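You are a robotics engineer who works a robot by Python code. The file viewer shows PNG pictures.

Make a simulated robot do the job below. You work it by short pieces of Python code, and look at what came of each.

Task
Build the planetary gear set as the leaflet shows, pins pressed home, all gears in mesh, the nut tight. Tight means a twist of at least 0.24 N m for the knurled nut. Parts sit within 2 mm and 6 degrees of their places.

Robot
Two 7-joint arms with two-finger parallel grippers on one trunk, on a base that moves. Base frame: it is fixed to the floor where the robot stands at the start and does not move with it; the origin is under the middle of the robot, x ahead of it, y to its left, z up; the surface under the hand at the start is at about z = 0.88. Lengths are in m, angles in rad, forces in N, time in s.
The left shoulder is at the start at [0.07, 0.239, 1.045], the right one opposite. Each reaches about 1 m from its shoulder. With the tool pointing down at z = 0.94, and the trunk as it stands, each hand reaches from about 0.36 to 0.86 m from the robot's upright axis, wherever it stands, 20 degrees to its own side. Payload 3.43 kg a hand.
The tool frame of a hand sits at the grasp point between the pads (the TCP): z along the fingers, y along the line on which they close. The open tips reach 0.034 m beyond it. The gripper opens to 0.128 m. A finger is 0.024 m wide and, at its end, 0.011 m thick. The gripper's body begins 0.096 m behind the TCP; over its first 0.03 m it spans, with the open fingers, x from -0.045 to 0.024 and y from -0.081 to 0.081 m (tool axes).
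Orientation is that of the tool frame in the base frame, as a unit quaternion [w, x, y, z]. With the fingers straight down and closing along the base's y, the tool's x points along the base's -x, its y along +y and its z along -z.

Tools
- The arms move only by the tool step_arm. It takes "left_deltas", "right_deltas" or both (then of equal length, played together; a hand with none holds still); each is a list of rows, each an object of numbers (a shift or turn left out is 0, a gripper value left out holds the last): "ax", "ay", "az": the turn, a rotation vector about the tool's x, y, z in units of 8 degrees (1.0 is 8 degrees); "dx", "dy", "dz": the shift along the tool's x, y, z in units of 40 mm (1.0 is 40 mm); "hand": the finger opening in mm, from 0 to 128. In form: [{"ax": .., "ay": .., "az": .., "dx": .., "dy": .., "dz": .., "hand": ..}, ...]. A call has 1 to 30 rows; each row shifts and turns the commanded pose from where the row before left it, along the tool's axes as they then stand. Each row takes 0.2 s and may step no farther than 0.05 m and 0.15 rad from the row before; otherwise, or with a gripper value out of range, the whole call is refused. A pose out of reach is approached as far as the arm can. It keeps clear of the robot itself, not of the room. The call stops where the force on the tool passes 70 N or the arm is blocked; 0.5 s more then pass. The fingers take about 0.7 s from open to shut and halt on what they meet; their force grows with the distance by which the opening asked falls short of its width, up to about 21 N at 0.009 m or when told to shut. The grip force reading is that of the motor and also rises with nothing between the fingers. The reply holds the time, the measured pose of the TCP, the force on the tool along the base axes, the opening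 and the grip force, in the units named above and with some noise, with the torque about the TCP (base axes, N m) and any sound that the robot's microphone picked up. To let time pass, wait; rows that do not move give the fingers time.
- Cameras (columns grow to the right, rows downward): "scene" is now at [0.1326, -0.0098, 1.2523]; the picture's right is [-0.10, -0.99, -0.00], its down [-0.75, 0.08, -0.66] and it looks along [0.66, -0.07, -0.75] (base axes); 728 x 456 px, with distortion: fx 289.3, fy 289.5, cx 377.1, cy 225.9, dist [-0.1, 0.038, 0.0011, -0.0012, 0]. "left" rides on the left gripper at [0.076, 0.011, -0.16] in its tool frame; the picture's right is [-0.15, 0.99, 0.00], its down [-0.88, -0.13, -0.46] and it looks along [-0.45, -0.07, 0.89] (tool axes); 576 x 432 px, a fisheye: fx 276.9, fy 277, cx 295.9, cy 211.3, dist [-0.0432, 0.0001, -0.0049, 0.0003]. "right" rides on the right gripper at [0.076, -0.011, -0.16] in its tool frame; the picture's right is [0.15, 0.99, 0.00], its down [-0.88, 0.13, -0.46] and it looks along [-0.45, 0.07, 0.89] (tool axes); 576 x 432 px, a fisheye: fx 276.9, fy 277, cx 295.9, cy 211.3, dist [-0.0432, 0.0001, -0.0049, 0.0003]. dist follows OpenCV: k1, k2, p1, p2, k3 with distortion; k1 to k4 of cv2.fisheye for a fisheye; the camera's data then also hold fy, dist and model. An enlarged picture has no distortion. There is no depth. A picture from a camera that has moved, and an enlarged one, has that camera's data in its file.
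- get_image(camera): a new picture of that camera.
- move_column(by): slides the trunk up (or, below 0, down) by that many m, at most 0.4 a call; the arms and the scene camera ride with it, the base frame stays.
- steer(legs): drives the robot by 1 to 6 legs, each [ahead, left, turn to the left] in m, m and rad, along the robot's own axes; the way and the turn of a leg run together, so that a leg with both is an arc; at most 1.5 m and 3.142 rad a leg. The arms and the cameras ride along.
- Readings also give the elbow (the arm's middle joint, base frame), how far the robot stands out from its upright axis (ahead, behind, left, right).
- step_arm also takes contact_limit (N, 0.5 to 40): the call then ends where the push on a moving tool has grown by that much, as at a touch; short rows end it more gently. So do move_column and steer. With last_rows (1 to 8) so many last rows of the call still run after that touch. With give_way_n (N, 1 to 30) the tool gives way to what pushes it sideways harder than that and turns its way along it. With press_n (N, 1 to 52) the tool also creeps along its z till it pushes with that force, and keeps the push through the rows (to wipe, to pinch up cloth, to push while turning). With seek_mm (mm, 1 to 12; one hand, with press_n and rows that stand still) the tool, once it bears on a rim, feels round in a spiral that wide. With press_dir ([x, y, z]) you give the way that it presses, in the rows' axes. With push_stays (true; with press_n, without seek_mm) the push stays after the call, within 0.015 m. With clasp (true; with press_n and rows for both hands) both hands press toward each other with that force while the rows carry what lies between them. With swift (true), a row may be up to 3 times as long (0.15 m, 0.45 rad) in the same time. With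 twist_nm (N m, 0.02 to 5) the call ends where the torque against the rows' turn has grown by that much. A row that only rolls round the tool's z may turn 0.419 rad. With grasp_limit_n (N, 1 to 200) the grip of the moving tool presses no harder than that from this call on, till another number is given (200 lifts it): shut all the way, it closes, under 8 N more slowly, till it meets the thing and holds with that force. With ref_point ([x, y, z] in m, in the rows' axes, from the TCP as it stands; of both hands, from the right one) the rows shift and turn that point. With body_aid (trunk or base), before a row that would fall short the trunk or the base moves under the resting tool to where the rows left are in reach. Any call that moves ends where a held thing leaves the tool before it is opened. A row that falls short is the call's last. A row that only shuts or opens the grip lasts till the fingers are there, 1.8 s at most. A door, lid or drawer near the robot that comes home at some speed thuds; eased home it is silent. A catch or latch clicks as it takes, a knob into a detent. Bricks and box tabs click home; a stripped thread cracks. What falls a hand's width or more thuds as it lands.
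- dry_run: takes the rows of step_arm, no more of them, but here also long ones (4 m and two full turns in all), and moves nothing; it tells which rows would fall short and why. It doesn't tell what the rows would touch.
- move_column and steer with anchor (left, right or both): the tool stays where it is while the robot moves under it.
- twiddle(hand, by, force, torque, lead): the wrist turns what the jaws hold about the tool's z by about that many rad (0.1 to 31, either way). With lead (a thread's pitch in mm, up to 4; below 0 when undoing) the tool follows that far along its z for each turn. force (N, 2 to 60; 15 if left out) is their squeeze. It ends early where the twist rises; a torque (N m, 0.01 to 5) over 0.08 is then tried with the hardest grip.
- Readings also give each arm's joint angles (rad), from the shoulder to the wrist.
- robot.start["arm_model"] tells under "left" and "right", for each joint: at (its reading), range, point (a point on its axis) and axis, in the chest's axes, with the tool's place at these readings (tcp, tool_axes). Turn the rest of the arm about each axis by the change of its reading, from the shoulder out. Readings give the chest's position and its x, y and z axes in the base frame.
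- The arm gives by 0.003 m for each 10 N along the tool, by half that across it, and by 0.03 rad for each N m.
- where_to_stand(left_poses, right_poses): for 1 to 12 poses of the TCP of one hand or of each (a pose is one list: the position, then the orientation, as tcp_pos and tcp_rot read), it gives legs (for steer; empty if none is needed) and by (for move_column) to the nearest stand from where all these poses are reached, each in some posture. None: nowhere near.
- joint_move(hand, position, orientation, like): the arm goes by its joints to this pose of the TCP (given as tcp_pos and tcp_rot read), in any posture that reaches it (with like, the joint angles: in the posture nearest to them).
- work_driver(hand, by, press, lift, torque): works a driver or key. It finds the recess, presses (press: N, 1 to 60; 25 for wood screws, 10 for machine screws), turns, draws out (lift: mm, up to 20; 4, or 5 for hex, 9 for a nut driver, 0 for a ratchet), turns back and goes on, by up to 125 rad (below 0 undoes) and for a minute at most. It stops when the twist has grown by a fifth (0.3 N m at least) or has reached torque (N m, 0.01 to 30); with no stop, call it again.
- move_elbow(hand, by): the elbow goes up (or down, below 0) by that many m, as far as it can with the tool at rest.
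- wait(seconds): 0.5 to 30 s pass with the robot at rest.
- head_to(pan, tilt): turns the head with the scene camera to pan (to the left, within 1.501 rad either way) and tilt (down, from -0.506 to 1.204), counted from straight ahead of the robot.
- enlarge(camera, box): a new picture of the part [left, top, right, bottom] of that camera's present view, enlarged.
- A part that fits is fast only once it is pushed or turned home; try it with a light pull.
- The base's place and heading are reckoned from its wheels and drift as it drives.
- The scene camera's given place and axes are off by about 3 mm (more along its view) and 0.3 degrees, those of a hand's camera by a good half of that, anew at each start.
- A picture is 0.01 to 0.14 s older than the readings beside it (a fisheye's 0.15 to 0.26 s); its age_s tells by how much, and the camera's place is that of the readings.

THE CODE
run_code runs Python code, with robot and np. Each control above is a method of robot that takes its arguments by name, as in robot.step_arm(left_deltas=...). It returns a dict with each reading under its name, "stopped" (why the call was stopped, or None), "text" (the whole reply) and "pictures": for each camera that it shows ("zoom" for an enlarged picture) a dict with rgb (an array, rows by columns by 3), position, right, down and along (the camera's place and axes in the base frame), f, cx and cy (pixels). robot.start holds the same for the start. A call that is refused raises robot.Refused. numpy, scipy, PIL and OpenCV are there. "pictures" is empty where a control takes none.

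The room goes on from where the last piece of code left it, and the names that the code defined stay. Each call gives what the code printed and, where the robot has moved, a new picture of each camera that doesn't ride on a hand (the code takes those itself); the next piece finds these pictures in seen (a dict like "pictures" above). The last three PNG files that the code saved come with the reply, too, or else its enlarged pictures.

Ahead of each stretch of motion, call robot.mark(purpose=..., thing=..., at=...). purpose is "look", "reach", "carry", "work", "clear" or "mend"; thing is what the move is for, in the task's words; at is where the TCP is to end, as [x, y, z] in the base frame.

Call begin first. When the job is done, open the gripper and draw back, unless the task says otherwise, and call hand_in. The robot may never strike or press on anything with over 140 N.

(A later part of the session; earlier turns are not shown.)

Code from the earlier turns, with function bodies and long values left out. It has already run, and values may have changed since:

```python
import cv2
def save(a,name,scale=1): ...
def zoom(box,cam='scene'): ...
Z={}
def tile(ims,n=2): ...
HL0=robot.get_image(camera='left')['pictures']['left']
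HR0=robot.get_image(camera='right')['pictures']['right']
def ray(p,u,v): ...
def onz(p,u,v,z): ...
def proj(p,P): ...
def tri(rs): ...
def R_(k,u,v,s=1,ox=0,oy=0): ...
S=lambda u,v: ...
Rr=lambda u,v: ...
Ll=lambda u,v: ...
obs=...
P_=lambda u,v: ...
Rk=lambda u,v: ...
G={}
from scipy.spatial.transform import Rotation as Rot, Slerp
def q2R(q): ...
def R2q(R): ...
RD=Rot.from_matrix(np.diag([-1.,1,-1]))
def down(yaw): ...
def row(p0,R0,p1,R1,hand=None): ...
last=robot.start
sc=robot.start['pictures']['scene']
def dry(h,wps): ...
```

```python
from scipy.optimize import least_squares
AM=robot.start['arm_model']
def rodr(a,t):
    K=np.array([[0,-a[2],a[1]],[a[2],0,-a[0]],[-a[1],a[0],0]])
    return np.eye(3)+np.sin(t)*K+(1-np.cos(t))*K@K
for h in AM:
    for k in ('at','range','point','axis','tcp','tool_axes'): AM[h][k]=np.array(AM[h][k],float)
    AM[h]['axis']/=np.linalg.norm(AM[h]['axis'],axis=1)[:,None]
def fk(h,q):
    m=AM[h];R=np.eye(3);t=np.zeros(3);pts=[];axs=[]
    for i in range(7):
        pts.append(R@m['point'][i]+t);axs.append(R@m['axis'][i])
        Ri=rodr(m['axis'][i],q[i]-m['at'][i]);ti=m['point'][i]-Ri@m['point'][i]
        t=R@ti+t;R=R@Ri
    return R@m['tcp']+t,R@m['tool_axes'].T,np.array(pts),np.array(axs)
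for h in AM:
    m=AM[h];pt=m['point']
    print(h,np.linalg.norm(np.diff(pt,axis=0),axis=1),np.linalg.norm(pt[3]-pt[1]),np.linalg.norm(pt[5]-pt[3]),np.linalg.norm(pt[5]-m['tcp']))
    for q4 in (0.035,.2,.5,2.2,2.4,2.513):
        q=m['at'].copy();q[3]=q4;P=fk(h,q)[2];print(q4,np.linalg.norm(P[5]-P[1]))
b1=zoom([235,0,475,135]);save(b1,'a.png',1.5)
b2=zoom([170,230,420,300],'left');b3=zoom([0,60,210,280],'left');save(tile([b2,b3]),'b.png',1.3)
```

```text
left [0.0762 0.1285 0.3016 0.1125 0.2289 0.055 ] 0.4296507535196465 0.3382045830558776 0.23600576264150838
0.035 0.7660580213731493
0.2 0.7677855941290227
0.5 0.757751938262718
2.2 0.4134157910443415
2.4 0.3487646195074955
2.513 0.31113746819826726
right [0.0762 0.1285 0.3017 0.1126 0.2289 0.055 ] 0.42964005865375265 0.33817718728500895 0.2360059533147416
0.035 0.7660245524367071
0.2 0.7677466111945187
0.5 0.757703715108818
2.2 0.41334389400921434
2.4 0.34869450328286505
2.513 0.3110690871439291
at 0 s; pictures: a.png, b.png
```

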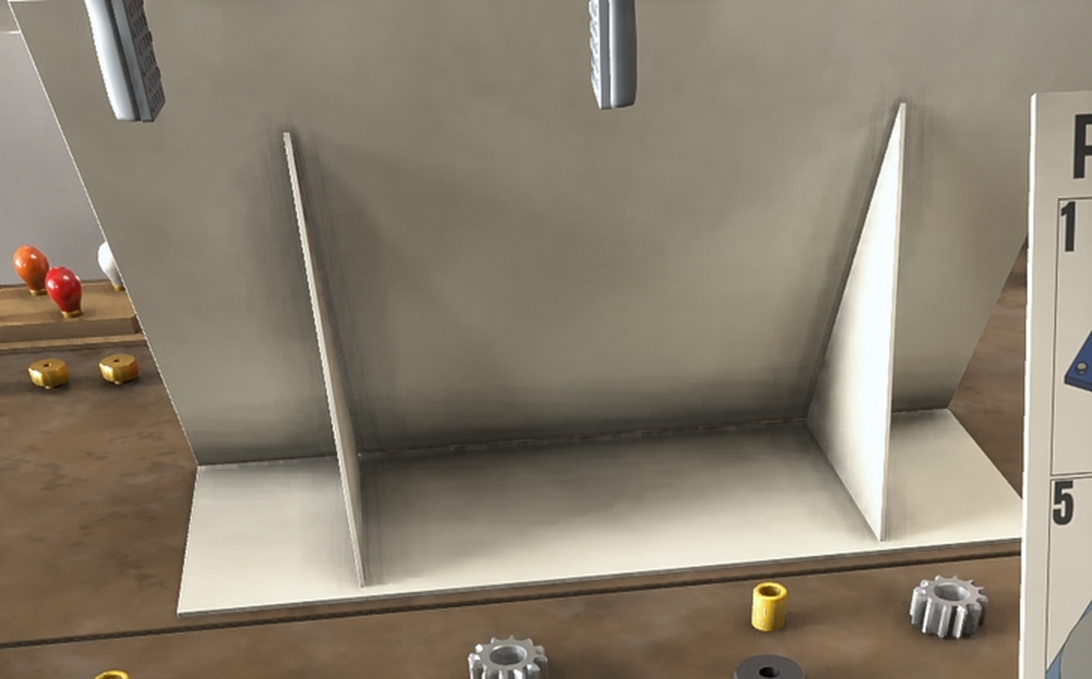

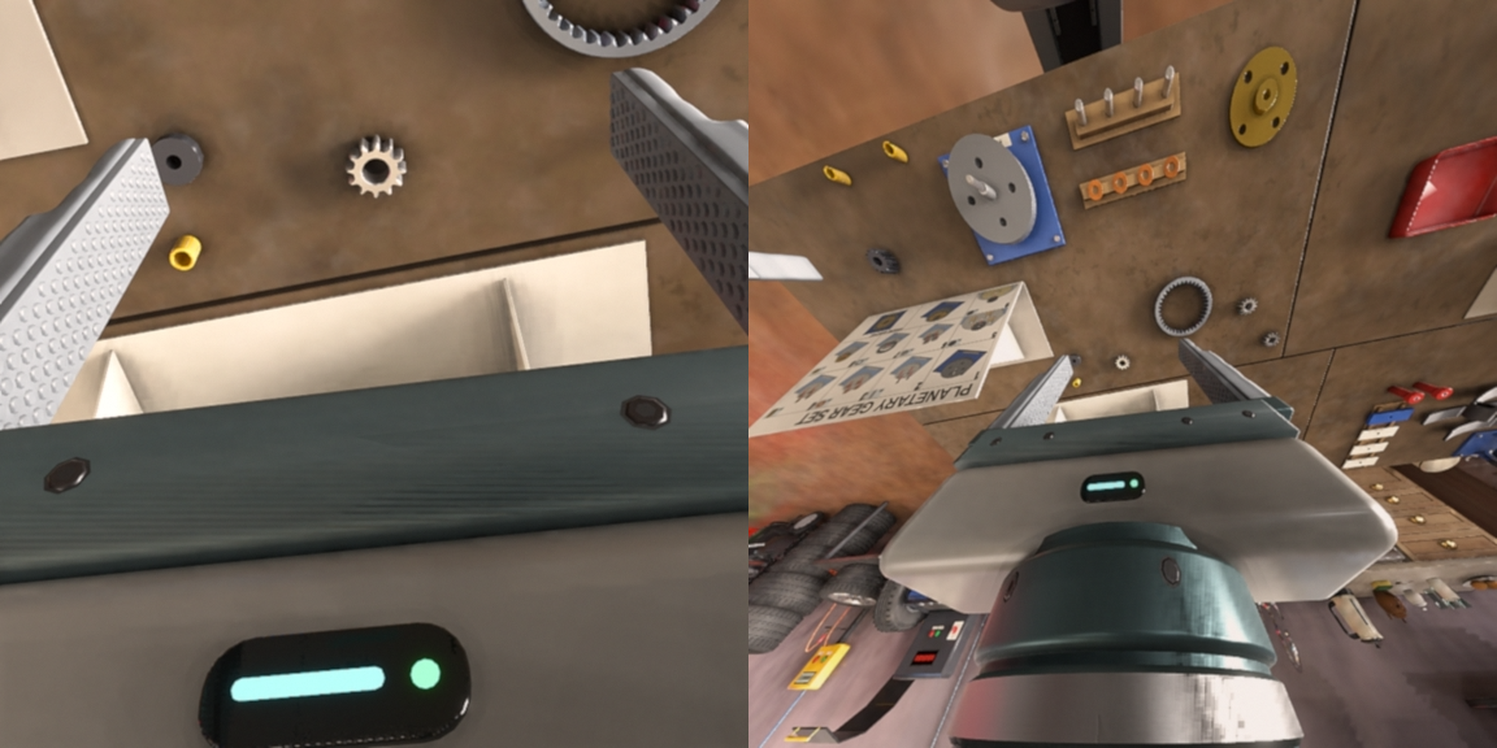

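```python
f1=zoom([60,0,520,200],'right');f2=zoom([100,0,480,120],'left');f3=zoom([200,0,576,216],'right');f4=zoom([0,0,300,216],'right')
save(tile([f1,f2,f3,f4]),'a.png',1.3)
print([f['f'] for f in (f1,f2,f3,f4)])
ps=[robot.get_image(camera='left') for i in range(6)]
print(ps[0].keys()); print(ps[0]['text'])
print(np.array([p['pictures']['left']['position'] for p in ps]));print(np.array([p['pictures']['left']['along'] for p in ps]))
FT={}
for h in ('left','right'):
    p=HL0 if h=='left' else HR0
    R=q2R(last[h+'_tcp_rot']);T=np.array(last[h+'_tcp_pos'])
    for s in (1,-1):
        uv=proj(p,T+R.apply([0,s*.064,.03]))[0]
        FT[h,s]=zoom([uv[0]-48,uv[1]-48,uv[0]+48,uv[1]+48],h)
def draw(p,pts,col=(255,0,0),r=2,img=None):
    a=p['rgb'].copy() if img is None else img
    for u,v in proj(p,pts):
        if abs(u)<5000 and abs(v)<5000: cv2.circle(a,(int(round(u*16)),int(round(v*16))),int(r*16),col,-1,cv2.LINE_AA,4)
    return a
ims=[]
for (h,s),p in FT.items():
    R=q2R(last[h+'_tcp_rot']);T=np.array(last[h+'_tcp_pos'])
    ims.append(draw(p,T+R.apply([[x,s*.064,z] for x in (-.012,.012) for z in (.034,.02,0,-.02)])))
save(tile(ims),'b.png',1.3)
```

```text
[134.3, 223.9, 218.8, 155.0]
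dict_keys(['stopped', 'text', 'taken', 'pictures'])
taken
[[0.5211 0.0316 1.3469]
 [0.5211 0.0316 1.3469]
 [0.5211 0.0316 1.3469]
 [0.5211 0.0316 1.3469]
 [0.5211 0.0316 1.3469]
 [0.5211 0.0316 1.3469]]
[[ 0.4497 -0.0666 -0.8907]
 [ 0.4497 -0.0666 -0.8907]
 [ 0.4497 -0.0666 -0.8907]
 [ 0.4497 -0.0666 -0.8907]
 [ 0.4497 -0.0666 -0.8907]
 [ 0.4497 -0.0666 -0.8907]]
at 0 s; pictures: a.png, b.png
```

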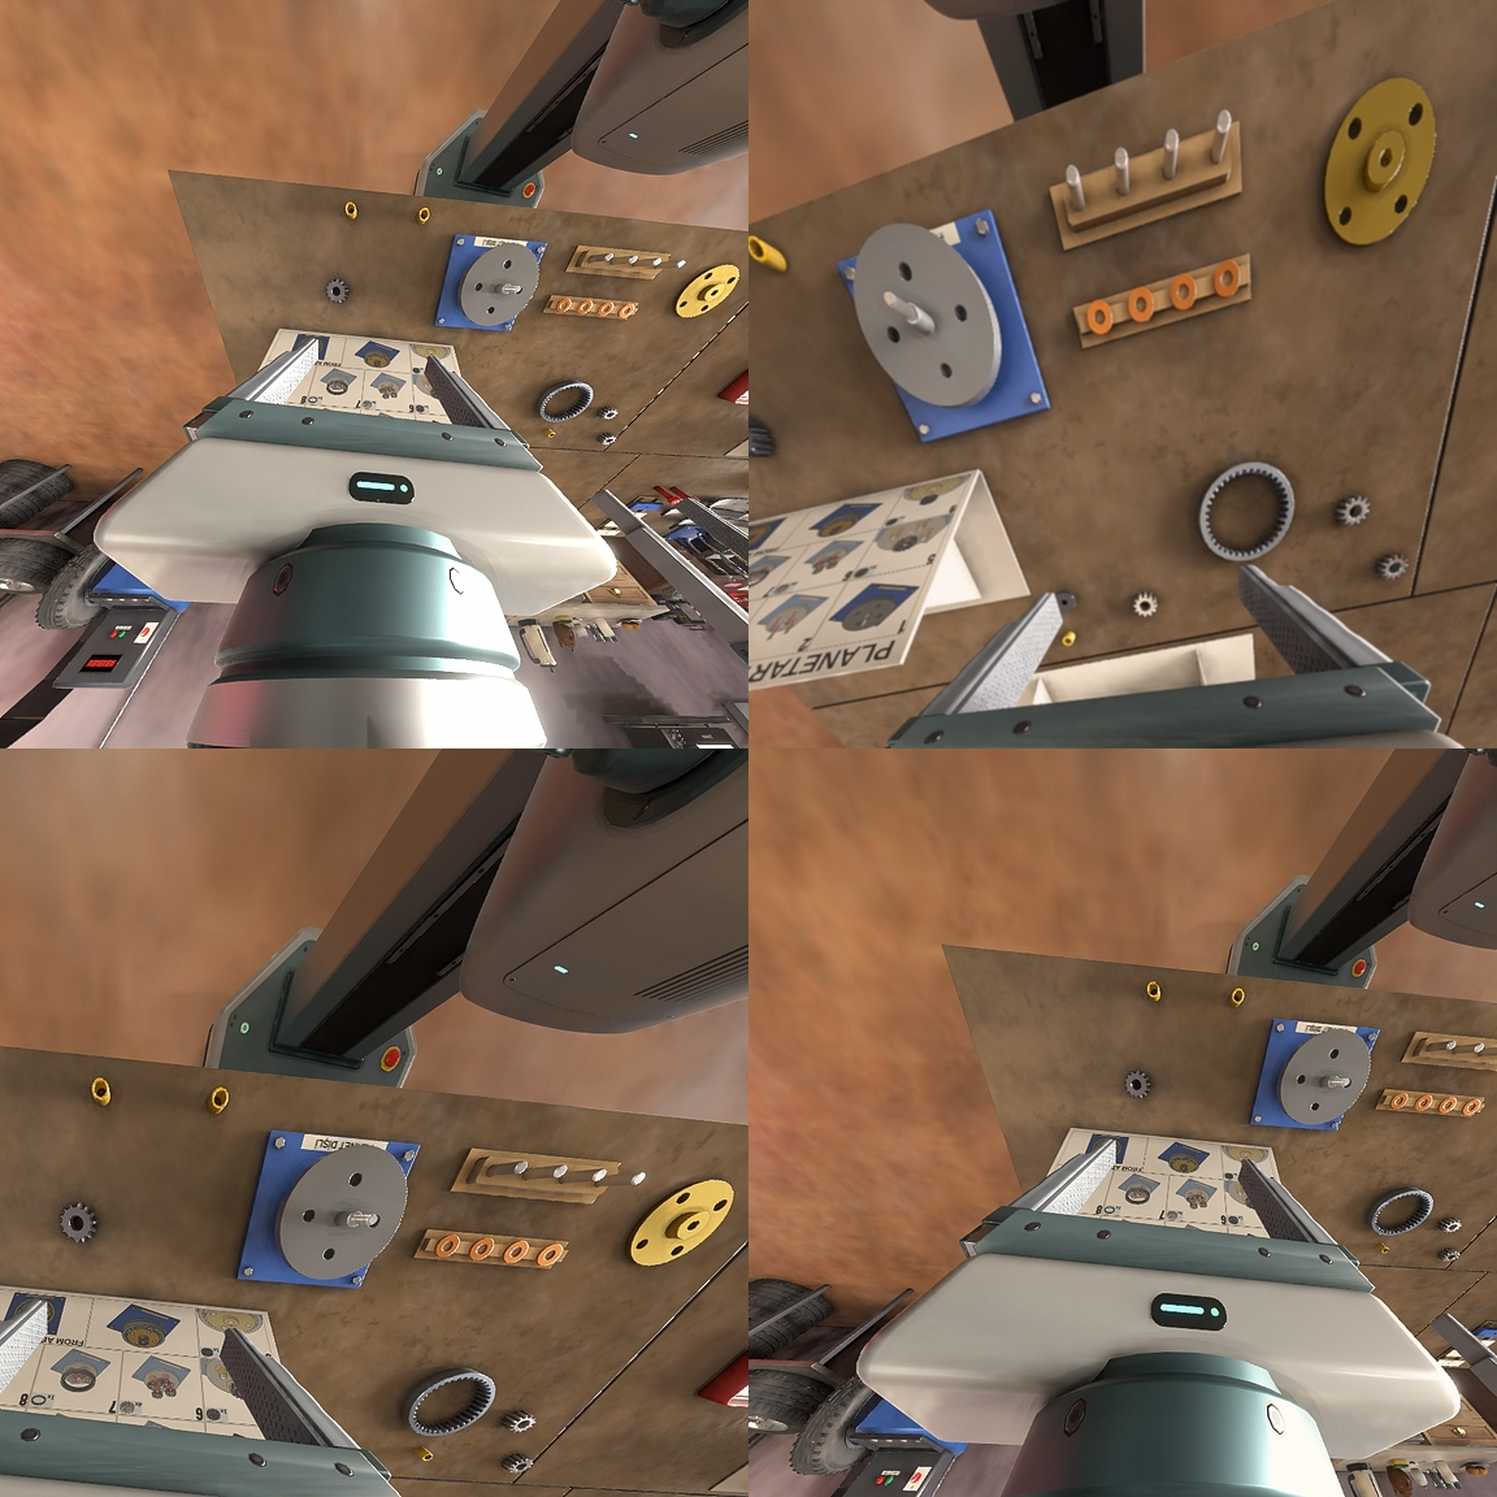

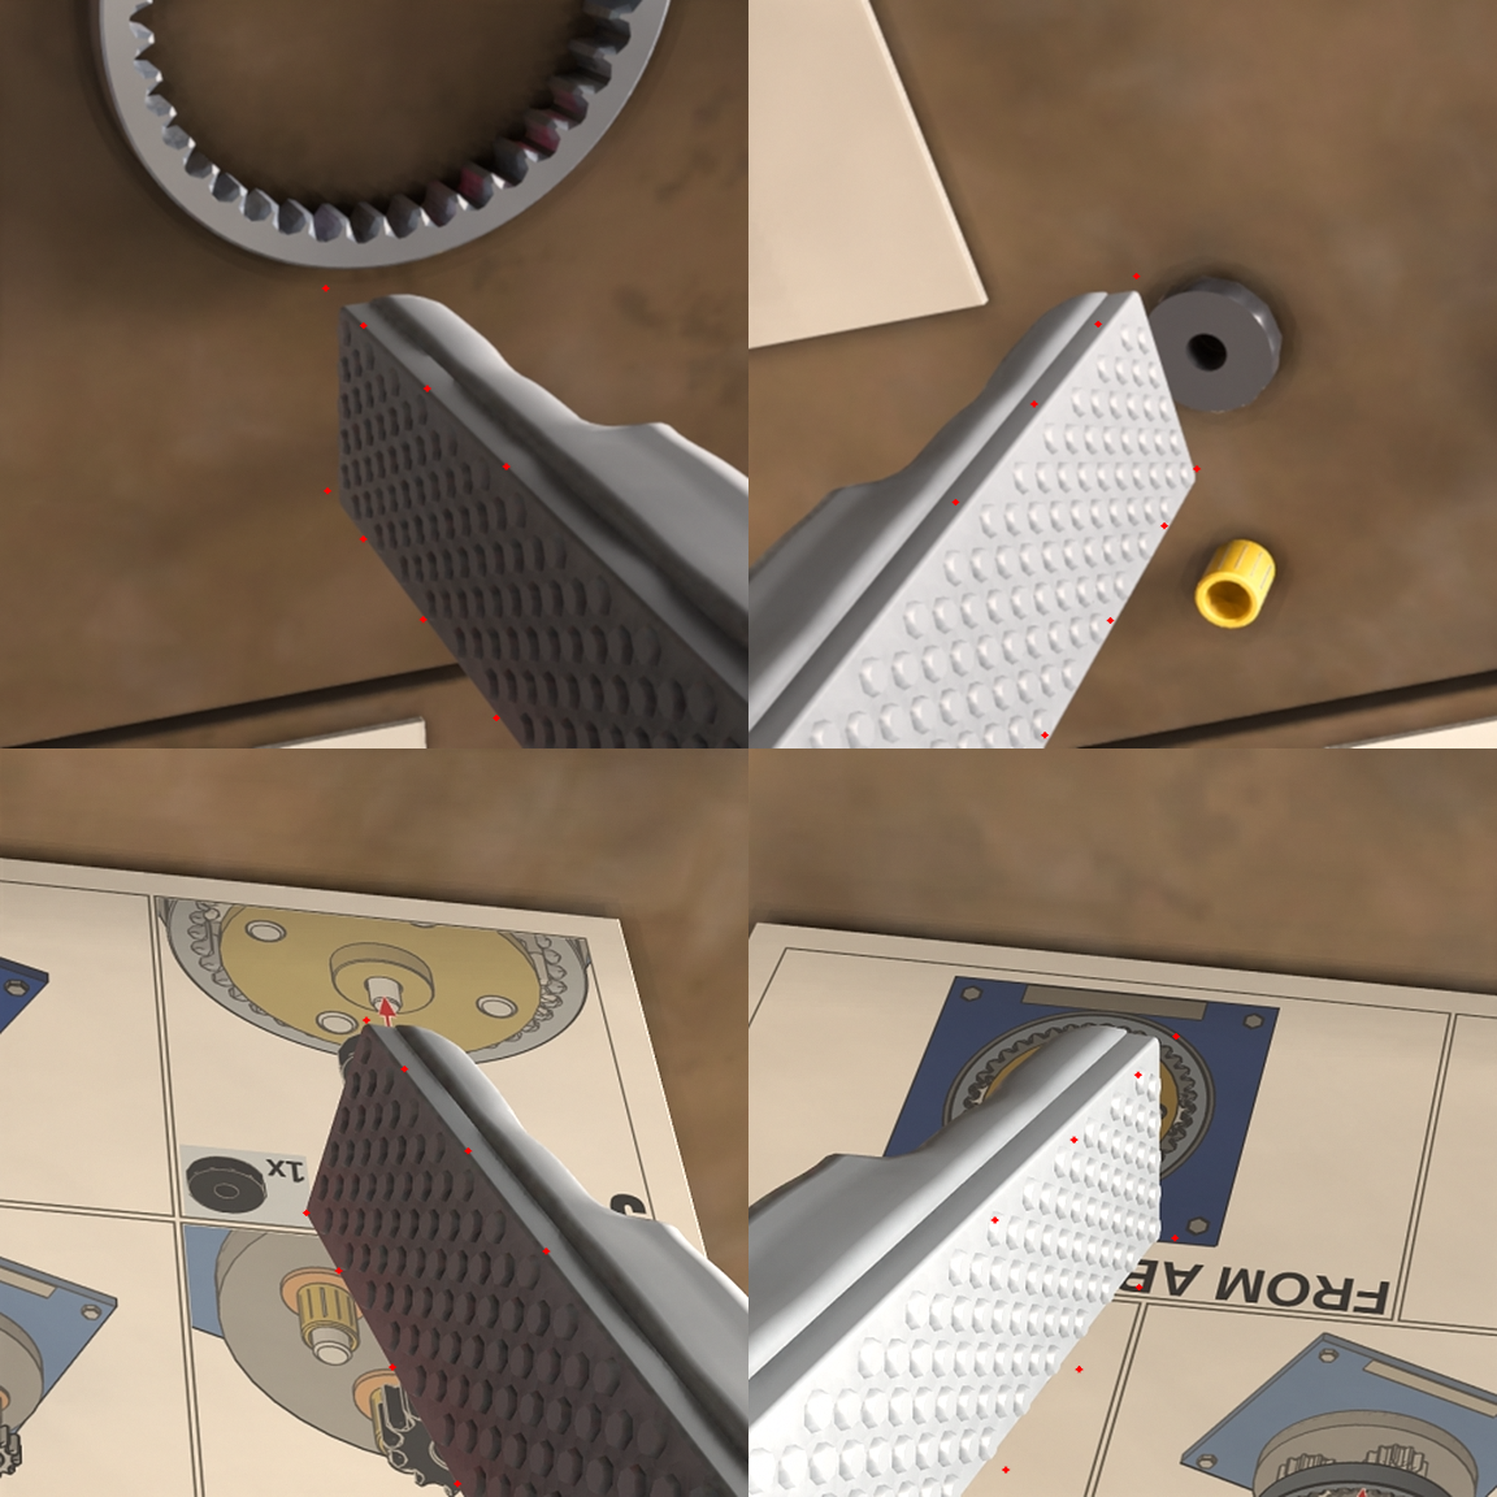

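```python
from scipy.ndimage import map_coordinates, gaussian_filter1d, gaussian_filter
CUR={'scene':sc,'left':HL0,'right':HR0}
def zat(cam,P,mag=6):
    p=CUR[cam];u,v=proj(p,P)[0]
    H,W=p['rgb'].shape[:2]
    if cam=='scene': w,h=W/mag/2,H/mag/2
    else: w=h=W/mag/2
    # keep the off-axis stretch in mind
    d=np.array(P)-p['position'];c=d@p['along']/np.linalg.norm(d)
    w*=c**1.0;h*=c**1.0
    b=[max(0,u-w),max(0,v-h),min(W,u+w),min(H,v+h)]
    z=robot.enlarge(camera=cam,box=[int(round(x)) for x in b])['pictures']['zoom'];z['cam']=cam
    return z
def samp(p,P,gray=False):
    uv=proj(p,P.reshape(-1,3));im=p['rgb'].astype(np.float32)
    o=np.stack([map_coordinates(im[...,c],[uv[:,1],uv[:,0]],order=1,mode='constant') for c in range(3)],-1).reshape(P.shape)
    return o.mean(-1) if gray else o
def ortho(p,C,half=.025,n=500,grid=True):
    # up = +x, left = +y
    s=np.linspace(half,-half,n);X,Y=np.meshgrid(s,s,indexing='ij')
    a=np.ascontiguousarray(np.clip(samp(p,np.stack([C[0]+X,C[1]+Y,C[2]+0*X],-1)),0,255).astype(np.uint8))
    if grid:
        for k in np.arange(-int(half/.005),int(half/.005)+1):
            q=int(round((n-1)/2+k*.005/half*(n-1)/2))
            L=12 if k%2==0 else 6
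            cv2.line(a,(q,0),(q,L),(0,255,0));cv2.line(a,(0,q),(L,q),(0,255,0))
        cv2.drawMarker(a,(n//2,n//2),(255,0,0),cv2.MARKER_CROSS,12)
    return a
def circ(C,r,n=72,a0=0,a1=360):
    t=np.radians(np.linspace(a0,a1,n,endpoint=False));return np.array(C)+r*np.stack([np.cos(t),np.sin(t),0*t],1)
def fitc(p,C,r,w=.002,pol=0,arcs=((0,360),),chan=None,fixr=False,it=3):
    """circle in the level plane through C; pol=+1: brighter outside"""
    C=np.array(C,float);t=np.radians(np.concatenate([np.arange(a,b,3.) for a,b in arcs]));U=np.stack([np.cos(t),np.sin(t),0*t],1)
    for k in range(it):
        ww=max(w/(1.6**k),.0006);s=np.arange(-ww-.0004,ww+.0004,.00005)
        v=samp(p,C+U[:,None,:]*(r+s)[None,:,None])
        if pol==0 and chan is None: g=np.linalg.norm(gaussian_filter1d(v,3,axis=1,order=1),axis=2)
        else:
            v=v.mean(-1) if chan is None else v@np.array(chan,float)
            g=gaussian_filter1d(v,3,axis=1,order=1);g=g*pol if pol else abs(g)
        g[:,:8]=0;g[:,-8:]=0
        i=g.argmax(1);E=C[:2]+U[:,:2]*(r+s[i])[:,None];wt=np.clip(g.max(1)/(np.median(g.max(1))+1e-9),0,1)
        f=lambda x:wt*(np.linalg.norm(E-x[:2],axis=1)-(r if fixr else x[2]))
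        x=least_squares(f,[C[0],C[1],r],loss='cauchy',f_scale=.00012,x_scale=.001).x
        C[:2]=x[:2]
        if not fixr: r=x[2]
    return C,r,float(np.median(abs(f(x))))
def near(p,P):
    return P
S0={}
ims=[]
for k,cams in (('hnear',('scene','right')),('pin1',('scene',)),('wash1',('scene',)),('bushB',('right',)),('sun',('right',)),('plB',('left',)),('nut',('left',))):
    for c in cams:
        S0[k,c]=zat(c,G[k]);ims.append(ortho(S0[k,c],G[k],.03,400))
save(tile(ims,4),'a.png')
G['ring']=np.array([.5913,.1702,.903])
S0['ring','left']=zat('left',G['ring'],5.5);S0['cover','scene']=zat('scene',G['cover'],5)
save(tile([ortho(S0['ring','left'],G['ring'],.075,750),ortho(S0['cover','scene'],G['cover'],.075,750)]),'b.png')
```

```text
at 0 s; pictures: a.png, b.png
```

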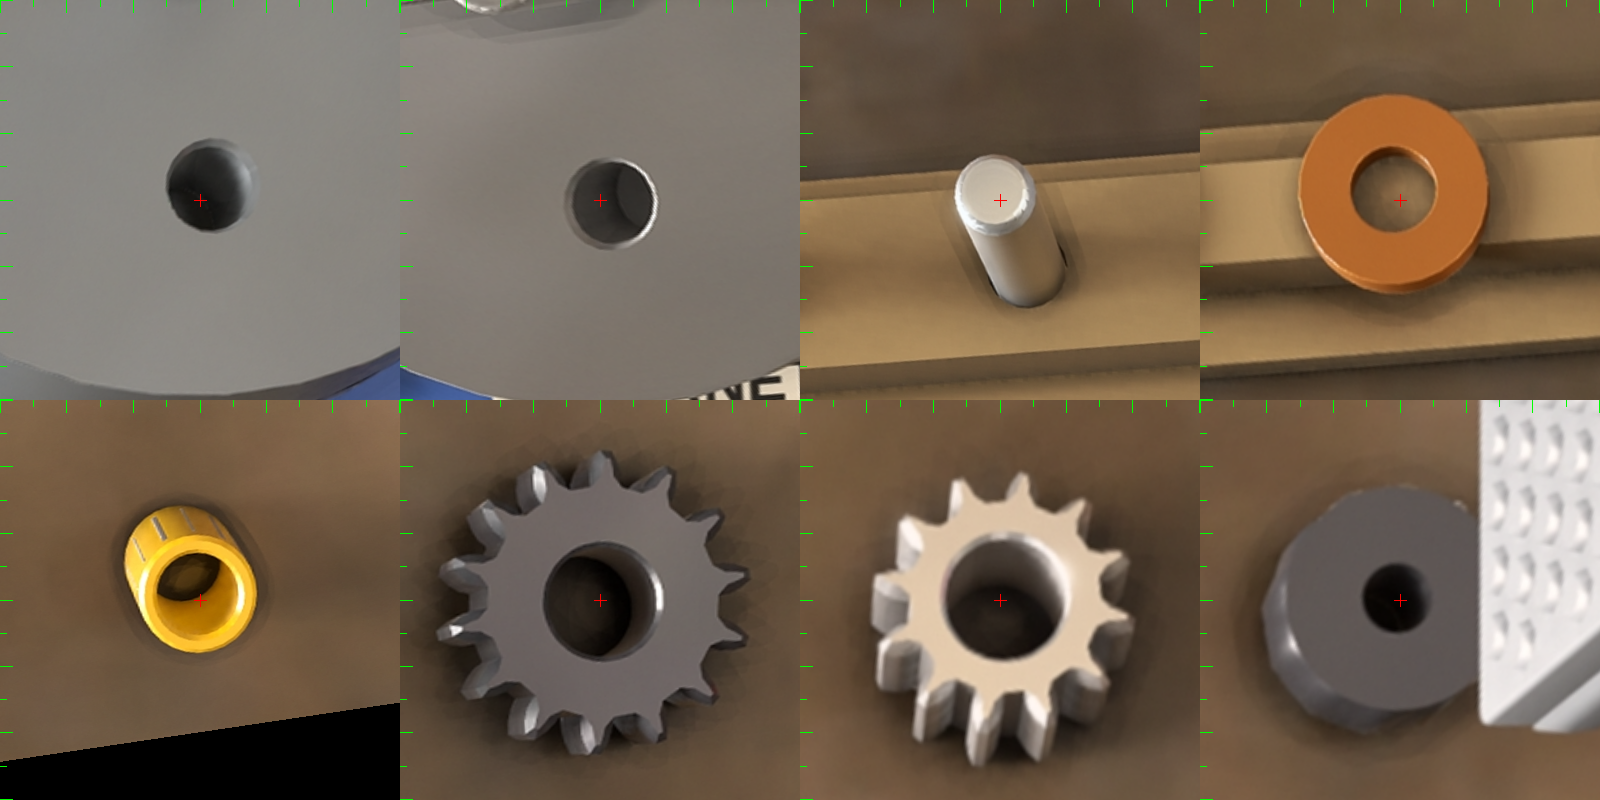

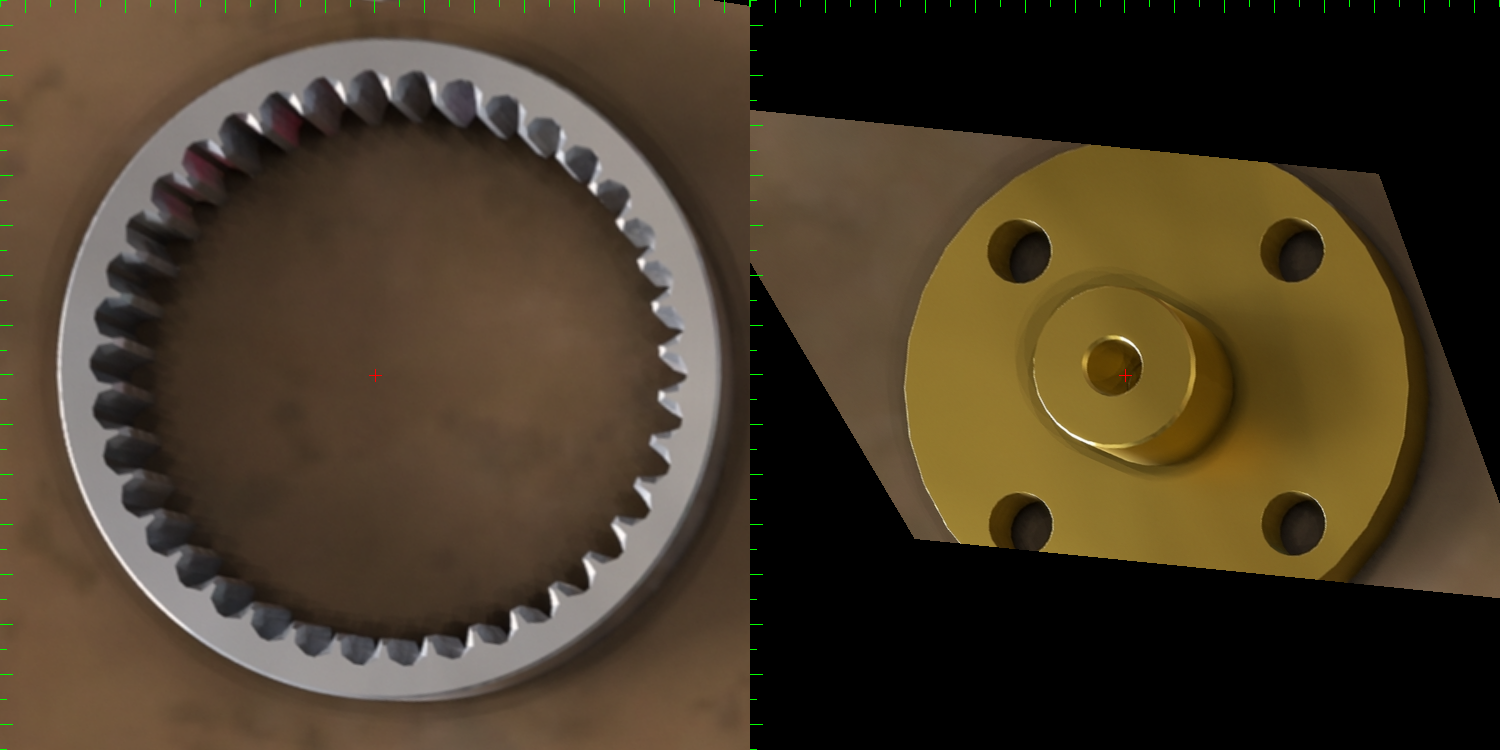

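```python
robot.mark(purpose='reach',thing='first pin',at=[0.27,0.0,0.945])
last=robot.steer(legs=[[-0.15,-0.17,0]])
print(last['text'])
def snap(*cams):
    for c in cams:
        CUR[c]=robot.get_image(camera=c)['pictures'][c];CUR[c]['cam']=c
snap('scene','left','right')
save(tile([CUR['left'],CUR['right']]),'a.png',1.4)
```

```text
time_s: 2.2
left_tcp_pos: [0.4436, -0.1509, 1.1883]
left_tcp_rot: [0.0, -0.001, 1.0, 0.001]
left_wrist_force: [0.4, 0.0, 0.6]
left_torque: [0.05, -0.01, 0.02]
left_opening: 0.1279
left_grip_force: 0.0
left_joint angles: [2.114, 0.166, -1.393, 1.141, -1.159, 2.011, -2.025]
left_elbow: [0.2787, 0.1064, 1.2722]
right_tcp_pos: [0.2985, -0.5727, 1.1403]
right_tcp_rot: [-0.002, 0.0, 1.0, 0.001]
right_wrist_force: [-0.7, -0.5, -0.3]
right_torque: [-0.03, 0.0, 0.01]
right_opening: 0.1282
right_grip_force: 0.1
right_joint angles: [2.436, 1.07, -1.763, 1.813, 2.133, -2.012, 0.833]
right_elbow: [0.0742, -0.7704, 1.2181]
trunk travel left (down, up): [-0.525, 0.415]
robot x, y, heading: [-0.1539, -0.1692, 0.006]
stands out: [0.65, 0.299, 0.356, 0.68]
chest position: [-0.148, -0.1754, 1.045]
chest axes: [[1.0, 0.0006, -0.0032], [-0.0005, 1.0, 0.0023], [0.0032, -0.0023, 1.0]]
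head pan, tilt: [-0.101, 0.848]
at 2 s; pictures: scene, a.png
```

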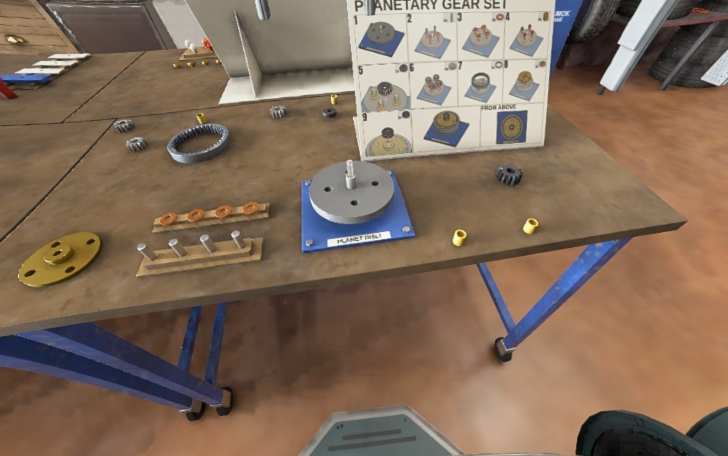

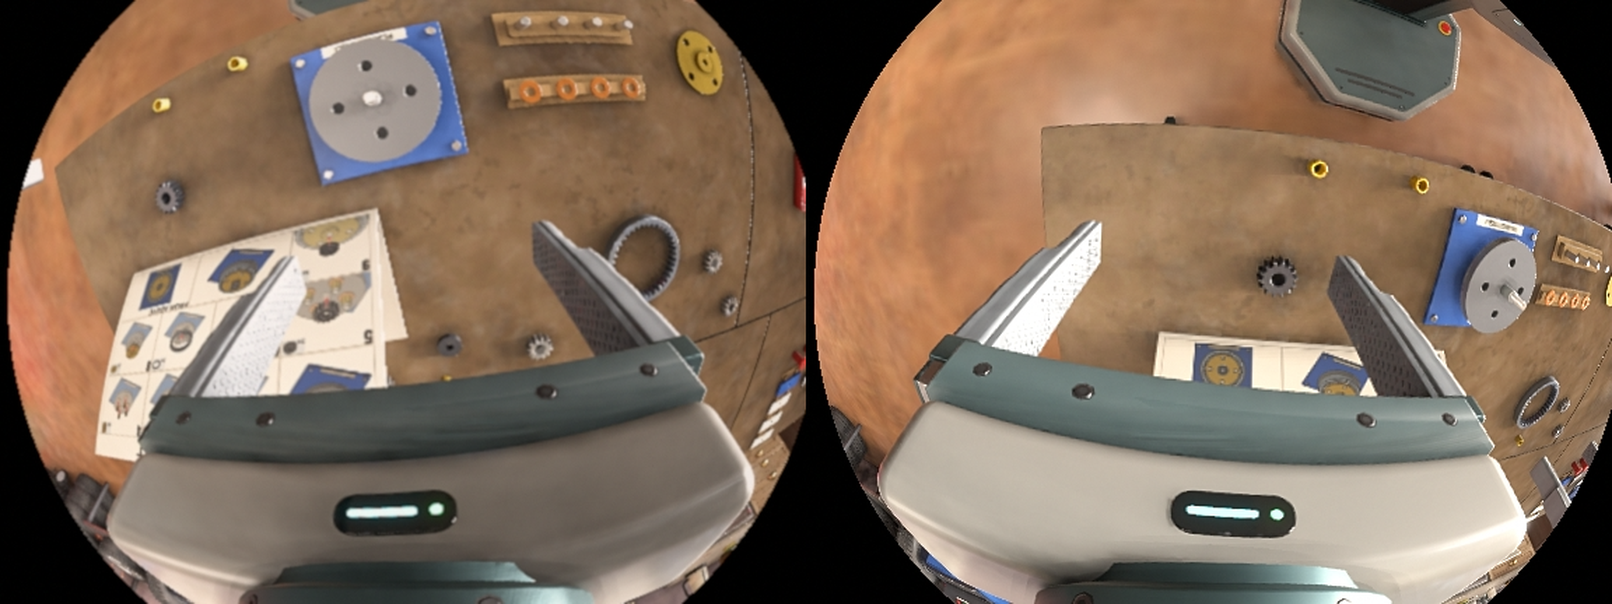

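```python
S1={}
ims=[]
keys=[('hnear','scene'),('hnear','left'),('hnear','right'),('hfar','scene'),('hfar','left'),('hfar','right'),
('pin0','scene'),('pin0','left'),('pin0','right'),('wash0','scene'),('wash0','left'),('wash0','right'),
('post','scene'),('post','left'),('post','right'),('bushA','scene'),('bushA','left'),('bushA','right'),
('sun','scene'),('sun','left'),('sun','right'),('wash3','scene'),('wash3','left'),('pin3','left')]
for k,c in keys:
    S1[k,c]=zat(c,G[k]);ims.append(ortho(S1[k,c],G[k],.02,260))
print([round(S1[k]['f']) for k in keys])
save(tile(ims,6),'a.png')
```

```text
[1707, 1189, 992, 1711, 1418, 1062, 1812, 1317, 754, 1795, 1168, 868, 1748, 1299, 968, 1755, 980, 1182, 1806, 1051, 1586, 1952, 972, 930]
at 2 s; pictures: a.png
```

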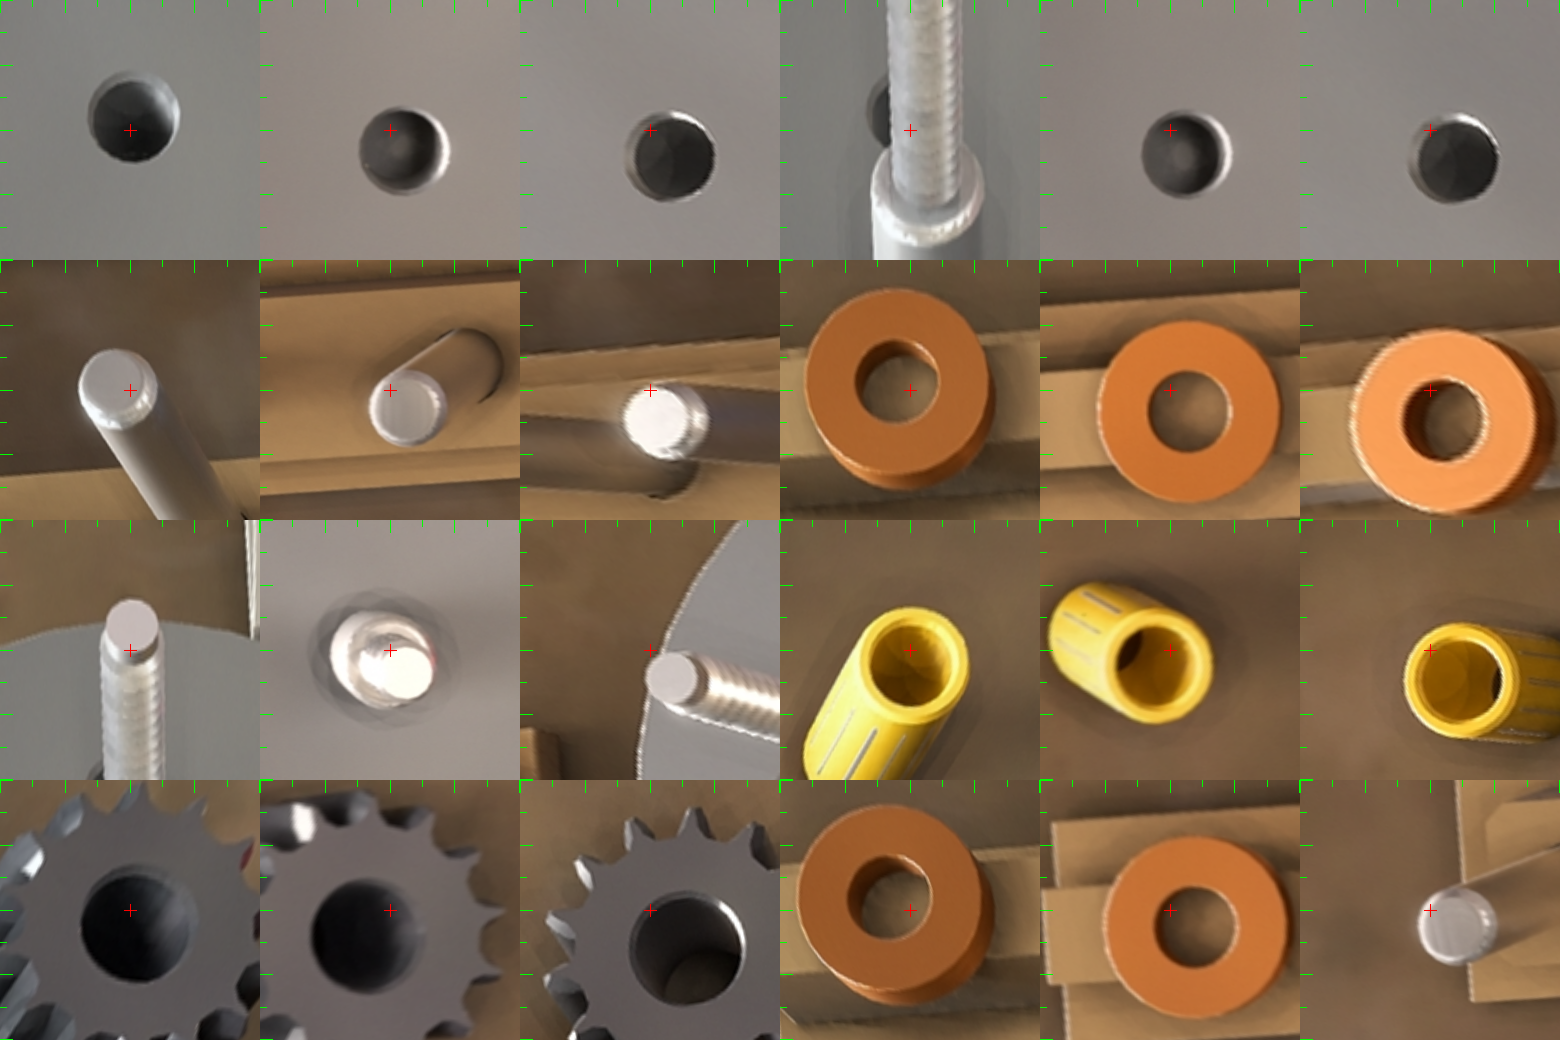

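```python
def Rc(p):
    M=np.stack([p['right'],p['down'],p['along']],1).astype(float);U,_,V=np.linalg.svd(M);return U@V
OBS=[]  # (name, cam, stand, o, Rc, dir in camera, sigma rad, shot)
def addray(name,cam,stand,p,d,sig=.0006):
    p=p.get('raw',p);R=Rc(p);OBS.append((name,cam,stand,np.array(p['position'],float),R,R.T@d,sig,(cam,)+tuple(np.round(p['position'],4))))
def addpt(name,cam,stand,p,P,sig=.0006):
    # P: a point on the ray as the picture p (corrected or not) gives it
    d=np.array(P)-p['position'];d/=np.linalg.norm(d);dc=Rc(p).T@d
    raw=p.get('raw',p);addray(name,cam,stand,raw,Rc(raw)@dc,sig)
P0={'scene':sc,'left':HL0,'right':HR0}
for k,v in obs.items():
    if k.startswith('plate'): continue
    for o,d in v:
        c=min(P0,key=lambda c:np.linalg.norm(P0[c]['position']-o))
        addray(k,c,0,P0[c],d,.001)
px=[(133.5,116),(404.5,150.5),(670,157),None,(1186,154),(1453,158),(114.5,380),(405,410),(652,420),(897,381),(1189,411),(1444,421),(131.5,625),(407,673),(673,678),(914,662),(1162,668),(1457,680),(139,922),(369,935),(687,948),(889,897),(1197,927),(1452,928)]
for i,((k,c),q) in enumerate(zip(keys,px)):
    if q is None: continue
    u=q[0]-260*(i%6)-129.5;v=q[1]-260*(i//6)-129.5
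    addpt(k,c,1,S1[k,c],G[k]+np.array([-v,-u,0])*.04/259)
FOBS=[]
for (h,s),(ox,oy),cs in zip(FT,[(0,0),(748.8,0),(0,748.8),(748.8,748.8)],[((341,306),(338,500)),((1138,292),(1196,478)),((364,1025),(307,1213)),((1160,1038),(1161,1235))]):
    p=FT[h,s];R=q2R(robot.start[h+'_tcp_rot']).as_matrix();T=np.array(robot.start[h+'_tcp_pos'])
    for sx,(u,v) in zip((1,-1),cs):
        o,d=R_(p,u,v,1.3,ox,oy);FOBS.append((h,sx,s,R.T@(o-T),R.T@Rc(p),Rc(p).T@d))
CAL={c:np.zeros(6) for c in P0};W=dict(G);STAND={}
def BA(verbose=True):
    names=sorted({o[0] for o in OBS});stands=sorted({o[2] for o in OBS});shots=sorted({o[7] for o in OBS});cams=['scene','left','right']
    ref=stands[-1];oth=[s for s in stands if s!=ref]
    n1=18;n2=n1+3;n3=n2+4*len(oth);n4=n3+6*len(shots)
    ci=np.array([cams.index(o[1]) for o in OBS]);ni=np.array([names.index(o[0]) for o in OBS]);si=np.array([(oth+[ref]).index(o[2]) for o in OBS]);hi=np.array([shots.index(o[7]) for o in OBS])
    O=np.array([o[3] for o in OBS]);RR=np.array([o[4] for o in OBS]);D=np.array([o[5] for o in OBS]);SG=np.array([o[6] for o in OBS])
    pri=np.array([[.002,.002,.004,.004,.004,.004],[.0012,.0012,.0024,.0025,.0025,.0025],[.0012,.0012,.0024,.0025,.0025,.0025]])
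    def res(x,full=False):
        c=x[:18].reshape(3,6);fg=x[n1:n2];st=np.vstack([x[n2:n3].reshape(-1,4),np.zeros((1,4))]);sh=x[n3:n4].reshape(-1,6);P=x[n4:].reshape(-1,3)[ni]
        s=st[si];cs,sn=np.cos(s[:,3]),np.sin(s[:,3]);Q=P-[.35,-.17,0]
        P=np.stack([cs*Q[:,0]-sn*Q[:,1],sn*Q[:,0]+cs*Q[:,1],Q[:,2]],1)+[.35,-.17,0]+s[:,:3]
        e=c[ci]+sh[hi]
        X=np.einsum('nji,nj->ni',RR,P-O)-e[:,:3];X=Rot.from_rotvec(-e[:,3:]).apply(X);L=np.linalg.norm(X,axis=1)
        r=np.cross(X/L[:,None],D)
        if full: return np.linalg.norm(r,axis=1)*L
        out=[(r/SG[:,None]).ravel(),(c/pri).ravel(),fg/[.0007,.001,.001],(st[:-1]/[.01,.01,.0002,.02]).ravel(),(sh/np.array([.0002]*3+[.0007]*3)).ravel()]
        for h,sx,sy,o,R,d in FOBS:
            e=c[cams.index(h)];X=R.T@(np.array([sx*(.012+fg[0]),sy*(.064+fg[1]),.034+fg[2]])-o)-e[:3];X=Rot.from_rotvec(-e[3:]).apply(X)
            out.append(np.cross(X/np.linalg.norm(X),d)/.0012)
        return np.concatenate(out)
    x0=np.concatenate([np.concatenate([CAL[c] for c in cams]),np.zeros(n4-18),np.concatenate([W[n] for n in names])])
    s=least_squares(res,x0,loss='soft_l1',f_scale=2,x_scale=.001);x=s.x
    sd=np.sqrt(np.diag(np.linalg.pinv(s.jac.T@s.jac)))
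    for i,c in enumerate(cams): CAL[c]=x[6*i:6*i+6].copy()
    for i,n in enumerate(names): W[n]=x[n4+3*i:n4+3*i+3].copy()
    for i,t in enumerate(oth): STAND[t]=x[n2+4*i:n2+4*i+4].copy()
    if verbose:
        for i,c in enumerate(cams): print(c,CAL[c]*1000,sd[6*i:6*i+6]*1000)
        print('finger',x[n1:n2]*1000,'stands',STAND);e=res(x,True)*1000
        for i,n in enumerate(names): print(n,W[n],'sd',np.round(sd[n4+3*i:n4+3*i+3]*1000,2),'res',np.round(e[ni==i],2))
BA()
```

```text
scene [ 2.4732  1.1626  4.5665 -5.7472  0.6933  2.6893] [0.7099 1.0906 1.4786 2.2148 1.4939 1.3871]
left [-0.4251 -1.0971 -0.5802  0.374  -1.0442 -4.5352] [0.3605 0.5059 1.4544 1.7752 1.4681 1.1065]
right [ 1.0565  0.3639 -0.0766  1.4423 -0.7632 -0.6008] [0.3537 0.5106 1.4516 1.8209 1.4232 1.027 ]
finger [-0.3671  0.7457 -0.4776] stands {0: array([ 0.0033,  0.0031, -0.0001, -0.001 ])}
bFL [ 0.4105 -0.0973  0.8922] sd [0.85 0.62 1.49] res [0.22 0.09 0.26]
bNL [ 0.2649 -0.1075  0.8928] sd [0.88 0.62 1.49] res [0.13 0.24 0.18]
bNR [ 0.276  -0.263   0.8933] sd [0.85 0.57 1.47] res [0.22 0.12 0.43]
bushA [ 0.25   -0.3435  0.9016] sd [0.78 0.44 1.38] res [0.34 0.39 0.12 0.19 0.05]
bushB [ 0.2613 -0.472   0.9008] sd [0.9  0.63 1.65] res [0.08 0.04]
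bushC [ 0.7554 -0.1475  0.9004] sd [1.5  1.08 2.19] res [0.01 0.01]
cover [0.2807 0.2929 0.8977] sd [1.22 1.94 2.26] res [0.15 0.41]
hfar [ 0.3819 -0.1772  0.933 ] sd [0.76 0.47 1.39] res [0.22 0.36 0.29 0.17 0.18]
hleft [ 0.3403 -0.1411  0.9328] sd [0.82 0.56 1.42] res [0.16 0.2  0.15]
hnear [ 0.3043 -0.1827  0.933 ] sd [0.77 0.46 1.37] res [0.04 0.12 0.16 0.05 0.03 0.05]
hright [ 0.3459 -0.2192  0.9326] sd [0.8  0.55 1.42] res [0.2  0.22 0.53]
nut [ 0.6847 -0.1354  0.8943] sd [1.22 0.95 2.  ] res [0.07 0.04]
pin0 [ 0.2656 -0.0047  0.9275] sd [0.85 0.63 1.46] res [0.13 0.36 0.08 0.15 0.47]
pin1 [0.2623 0.0411 0.9272] sd [0.96 0.79 1.67] res [0.04 0.13]
pin2 [0.2591 0.087  0.9269] sd [0.99 0.9  1.76] res [0.02 0.06]
pin3 [0.2557 0.133  0.9266] sd [0.96 0.96 1.69] res [0.16 0.15 0.12]
plB [ 0.7088 -0.002   0.8988] sd [1.36 0.9  2.1 ] res [0.07 0.04]
plC [0.6038 0.3194 0.8996] sd [1.43 1.47 2.08] res [0.17 0.11]
plD [0.6995 0.3959 0.8991] sd [1.85 1.96 2.36] res [0.2  0.12]
post [ 0.3431 -0.18    0.9829] sd [0.73 0.42 1.35] res [0.43 0.47 0.19 0.21 0.21 0.12]
sun [ 0.3951 -0.4903  0.9012] sd [0.78 0.43 1.49] res [0.34 0.12 0.08 0.16 0.1 ]
wash0 [ 0.3504 -0.0014  0.8955] sd [0.86 0.67 1.5 ] res [0.13 0.27 0.09 0.12 0.25]
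wash1 [0.3471 0.0463 0.8956] sd [1.   0.83 1.69] res [0.1  0.22]
wash2 [0.3432 0.094  0.8959] sd [1.05 0.94 1.77] res [0.08 0.18]
wash3 [0.34   0.1417 0.8956] sd [0.96 0.95 1.64] res [0.15 0.22 0.08 0.14]
at 2 s; pictures: none, as the robot has not moved
```

```python
def fix(p,cam=None):
    raw=p.get('raw',p);cam=cam or raw['cam'];raw['cam']=cam
    R=Rc(raw);e=CAL[cam];q=dict(raw);q['raw']=raw
    q['position']=np.array(raw['position'])+R@e[:3];R2=R@Rot.from_rotvec(e[3:]).as_matrix()
    q['right'],q['down'],q['along']=R2.T
    return q
def snap(*cams):
    for c in cams: CUR[c]=fix(robot.get_image(camera=c)['pictures'][c],c)
def zat(cam,P,mag=6):
    p=CUR[cam];u,v=proj(p,P)[0];H,Wd=p['rgb'].shape[:2]
    if cam=='scene': w,h=Wd/mag/2,H/mag/2
    else:
        d=np.array(P)-p['position'];c=d@p['along']/np.linalg.norm(d);w=h=Wd/mag/2*c**1.7
    b=[max(0,u-w),max(0,v-h),min(Wd,u+w),min(H,v+h)]
    return fix(robot.enlarge(camera=cam,box=[int(round(x)) for x in b])['pictures']['zoom'],cam)
def pose(h): return np.array(last[h+'_tcp_pos']),q2R(last[h+'_tcp_rot'])
HAND={'left':128.,'right':128.}
CMD={h:pose(h) for h in HAND}
def path(h,pts,R1=None,hand=None,v=.22,rad=.04,rspan=(0,1),hspan=(0,.8),acc=.5,nmin=1,start=None):
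    p0,R0=start or CMD[h];R1=R0 if R1 is None else (R1 if isinstance(R1,Rot) else down(R1))
    P=[p0]+[np.array(p,float) for p in pts];Q=[P[0]]
    for i in range(1,len(P)-1):
        a,b,c=P[i-1],P[i],P[i+1];la,lc=np.linalg.norm(a-b),np.linalg.norm(c-b)
        ra=min(rad,la*(.5 if i>1 else .7));rc=min(rad,lc*(.5 if i<len(P)-2 else .7))
        A=b+(a-b)*ra/max(la,1e-9);C=b+(c-b)*rc/max(lc,1e-9)
        Q+=[(1-t)**2*A+2*t*(1-t)*b+t*t*C for t in np.linspace(0,1,12)]
    Q=np.array(Q+[P[-1]]);s=np.r_[0,np.cumsum(np.linalg.norm(np.diff(Q,axis=0),axis=1))];L=s[-1]
    rv=(R1*R0.inv()).as_rotvec()
    sm=lambda x,sp:(lambda t:.5*t+.5*t*t*(3-2*t))(np.clip((x-sp[0])/(sp[1]-sp[0]),0,1))
    T=L/v+v/acc if L>v*v/acc else 2*np.sqrt(L/acc)
    n=max(nmin,int(np.ceil(T/.2)))
    while True:
        ta=min(.5,v/acc/(n*.2));t=np.arange(1,n+1)/n;vm=1/(1-ta)
        f=np.where(t<ta,.5*vm*t*t/ta,np.where(t>1-ta,1-.5*vm*(1-t)**2/ta,vm*(t-ta/2)))
        ps=np.stack([np.interp(f*L,s,Q[:,k]) for k in range(3)],1) if L>1e-9 else np.tile(p0,(n,1))
        fr=sm(f,rspan)
        if np.diff(np.r_[0,fr]).max()*np.linalg.norm(rv)<.145 and np.linalg.norm(np.diff(np.vstack([p0,ps]),axis=0),axis=1).max()<.0495: break
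        n+=1
    rows=[];pp,RRr=p0,R0
    for k in range(n):
        Rk_=Rot.from_rotvec(rv*fr[k])*R0
        hd=None if hand is None else HAND[h]+(hand-HAND[h])*np.clip((f[k]-hspan[0])/(hspan[1]-hspan[0]),0,1)
        rows.append(row(pp,RRr,ps[k],Rk_,hd));pp,RRr=ps[k],Rk_
    return rows,(pp,RRr)
def yawof(R):
    x=-R.apply([1,0,0]);return np.degrees(np.arctan2(x[1],x[0]))
def report(h):
    p,R=pose(h);e=(R*CMD[h][1].inv()).as_rotvec()
    print(f"t={last['time_s']} {h} tcp",p,'yaw %.2f'%yawof(R),'err mm',np.round((p-CMD[h][0])*1000,2),'mrad',np.round(e*1000,1),'F',last[h+'_wrist_force'],'T',last[h+'_torque'],'open',last[h+'_opening'],'grip',last[h+'_grip_force'],'stop',last['stopped'])
    known=('time_s','left_','right_','trunk','robot x','stands','chest','head pan')
    for l in last['text'].split('\n'):
        if not l.startswith(known): print('   >',l)
def play(h,rows,end=None,**kw):
    global last
    for i in range(0,len(rows),30):
        last=robot.step_arm(**{h+'_deltas':rows[i:i+30]},**kw)
        if last['stopped']: break
    for r in rows:
        if 'hand' in r: HAND[h]=r['hand']
    if end is not None: CMD[h]=end
    report(h)
    if last['stopped'] or 'press_n' in kw: CMD[h]=pose(h)
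    return last
def go(h,pts,R1=None,hand=None,check=True,kw={},**k):
    rows,end=path(h,pts,R1,hand,**k)
    if check:
        t=robot.dry_run(**{h+'_deltas':rows[:30]})['text']
        if 'every row is in reach' not in t: raise RuntimeError(t)
    return play(h,rows,end,**kw)
P=W['pin0']
robot.mark(purpose='reach',thing='first pin',at=[P[0],P[1],P[2]+.016])
go('left',[[P[0],P[1],1.06],[P[0],P[1],.985]],0,hand=30,rad=.06)
print(last['left_joint angles'],last['left_elbow'],last['chest position'])
snap('left','scene')
z1=zat('left',W['pin0'],5);z2=zat('scene',W['pin0']+[0,0,.02],5)
save(tile([CUR['left'],z1,z2],3),'a.png')
```

```text
t=5.1 left tcp [ 0.2652 -0.0027  0.9834] yaw 0.00 err mm [-0.4   1.97 -1.6 ] mrad [ 4.  2. -0.] F [-0.5, 0.4, 0.4] T [0.0, -0.03, 0.01] open 0.0298 grip 0.1 stop None
   > left joints allow a turn about the tool's z of: [1.396, -5.061]
[2.169, 0.731, -1.723, 2.258, -1.066, 1.499, -1.67] [0.1981, 0.329, 1.2281] [-0.1491, -0.1729, 1.0436]
at 5 s; pictures: scene
```

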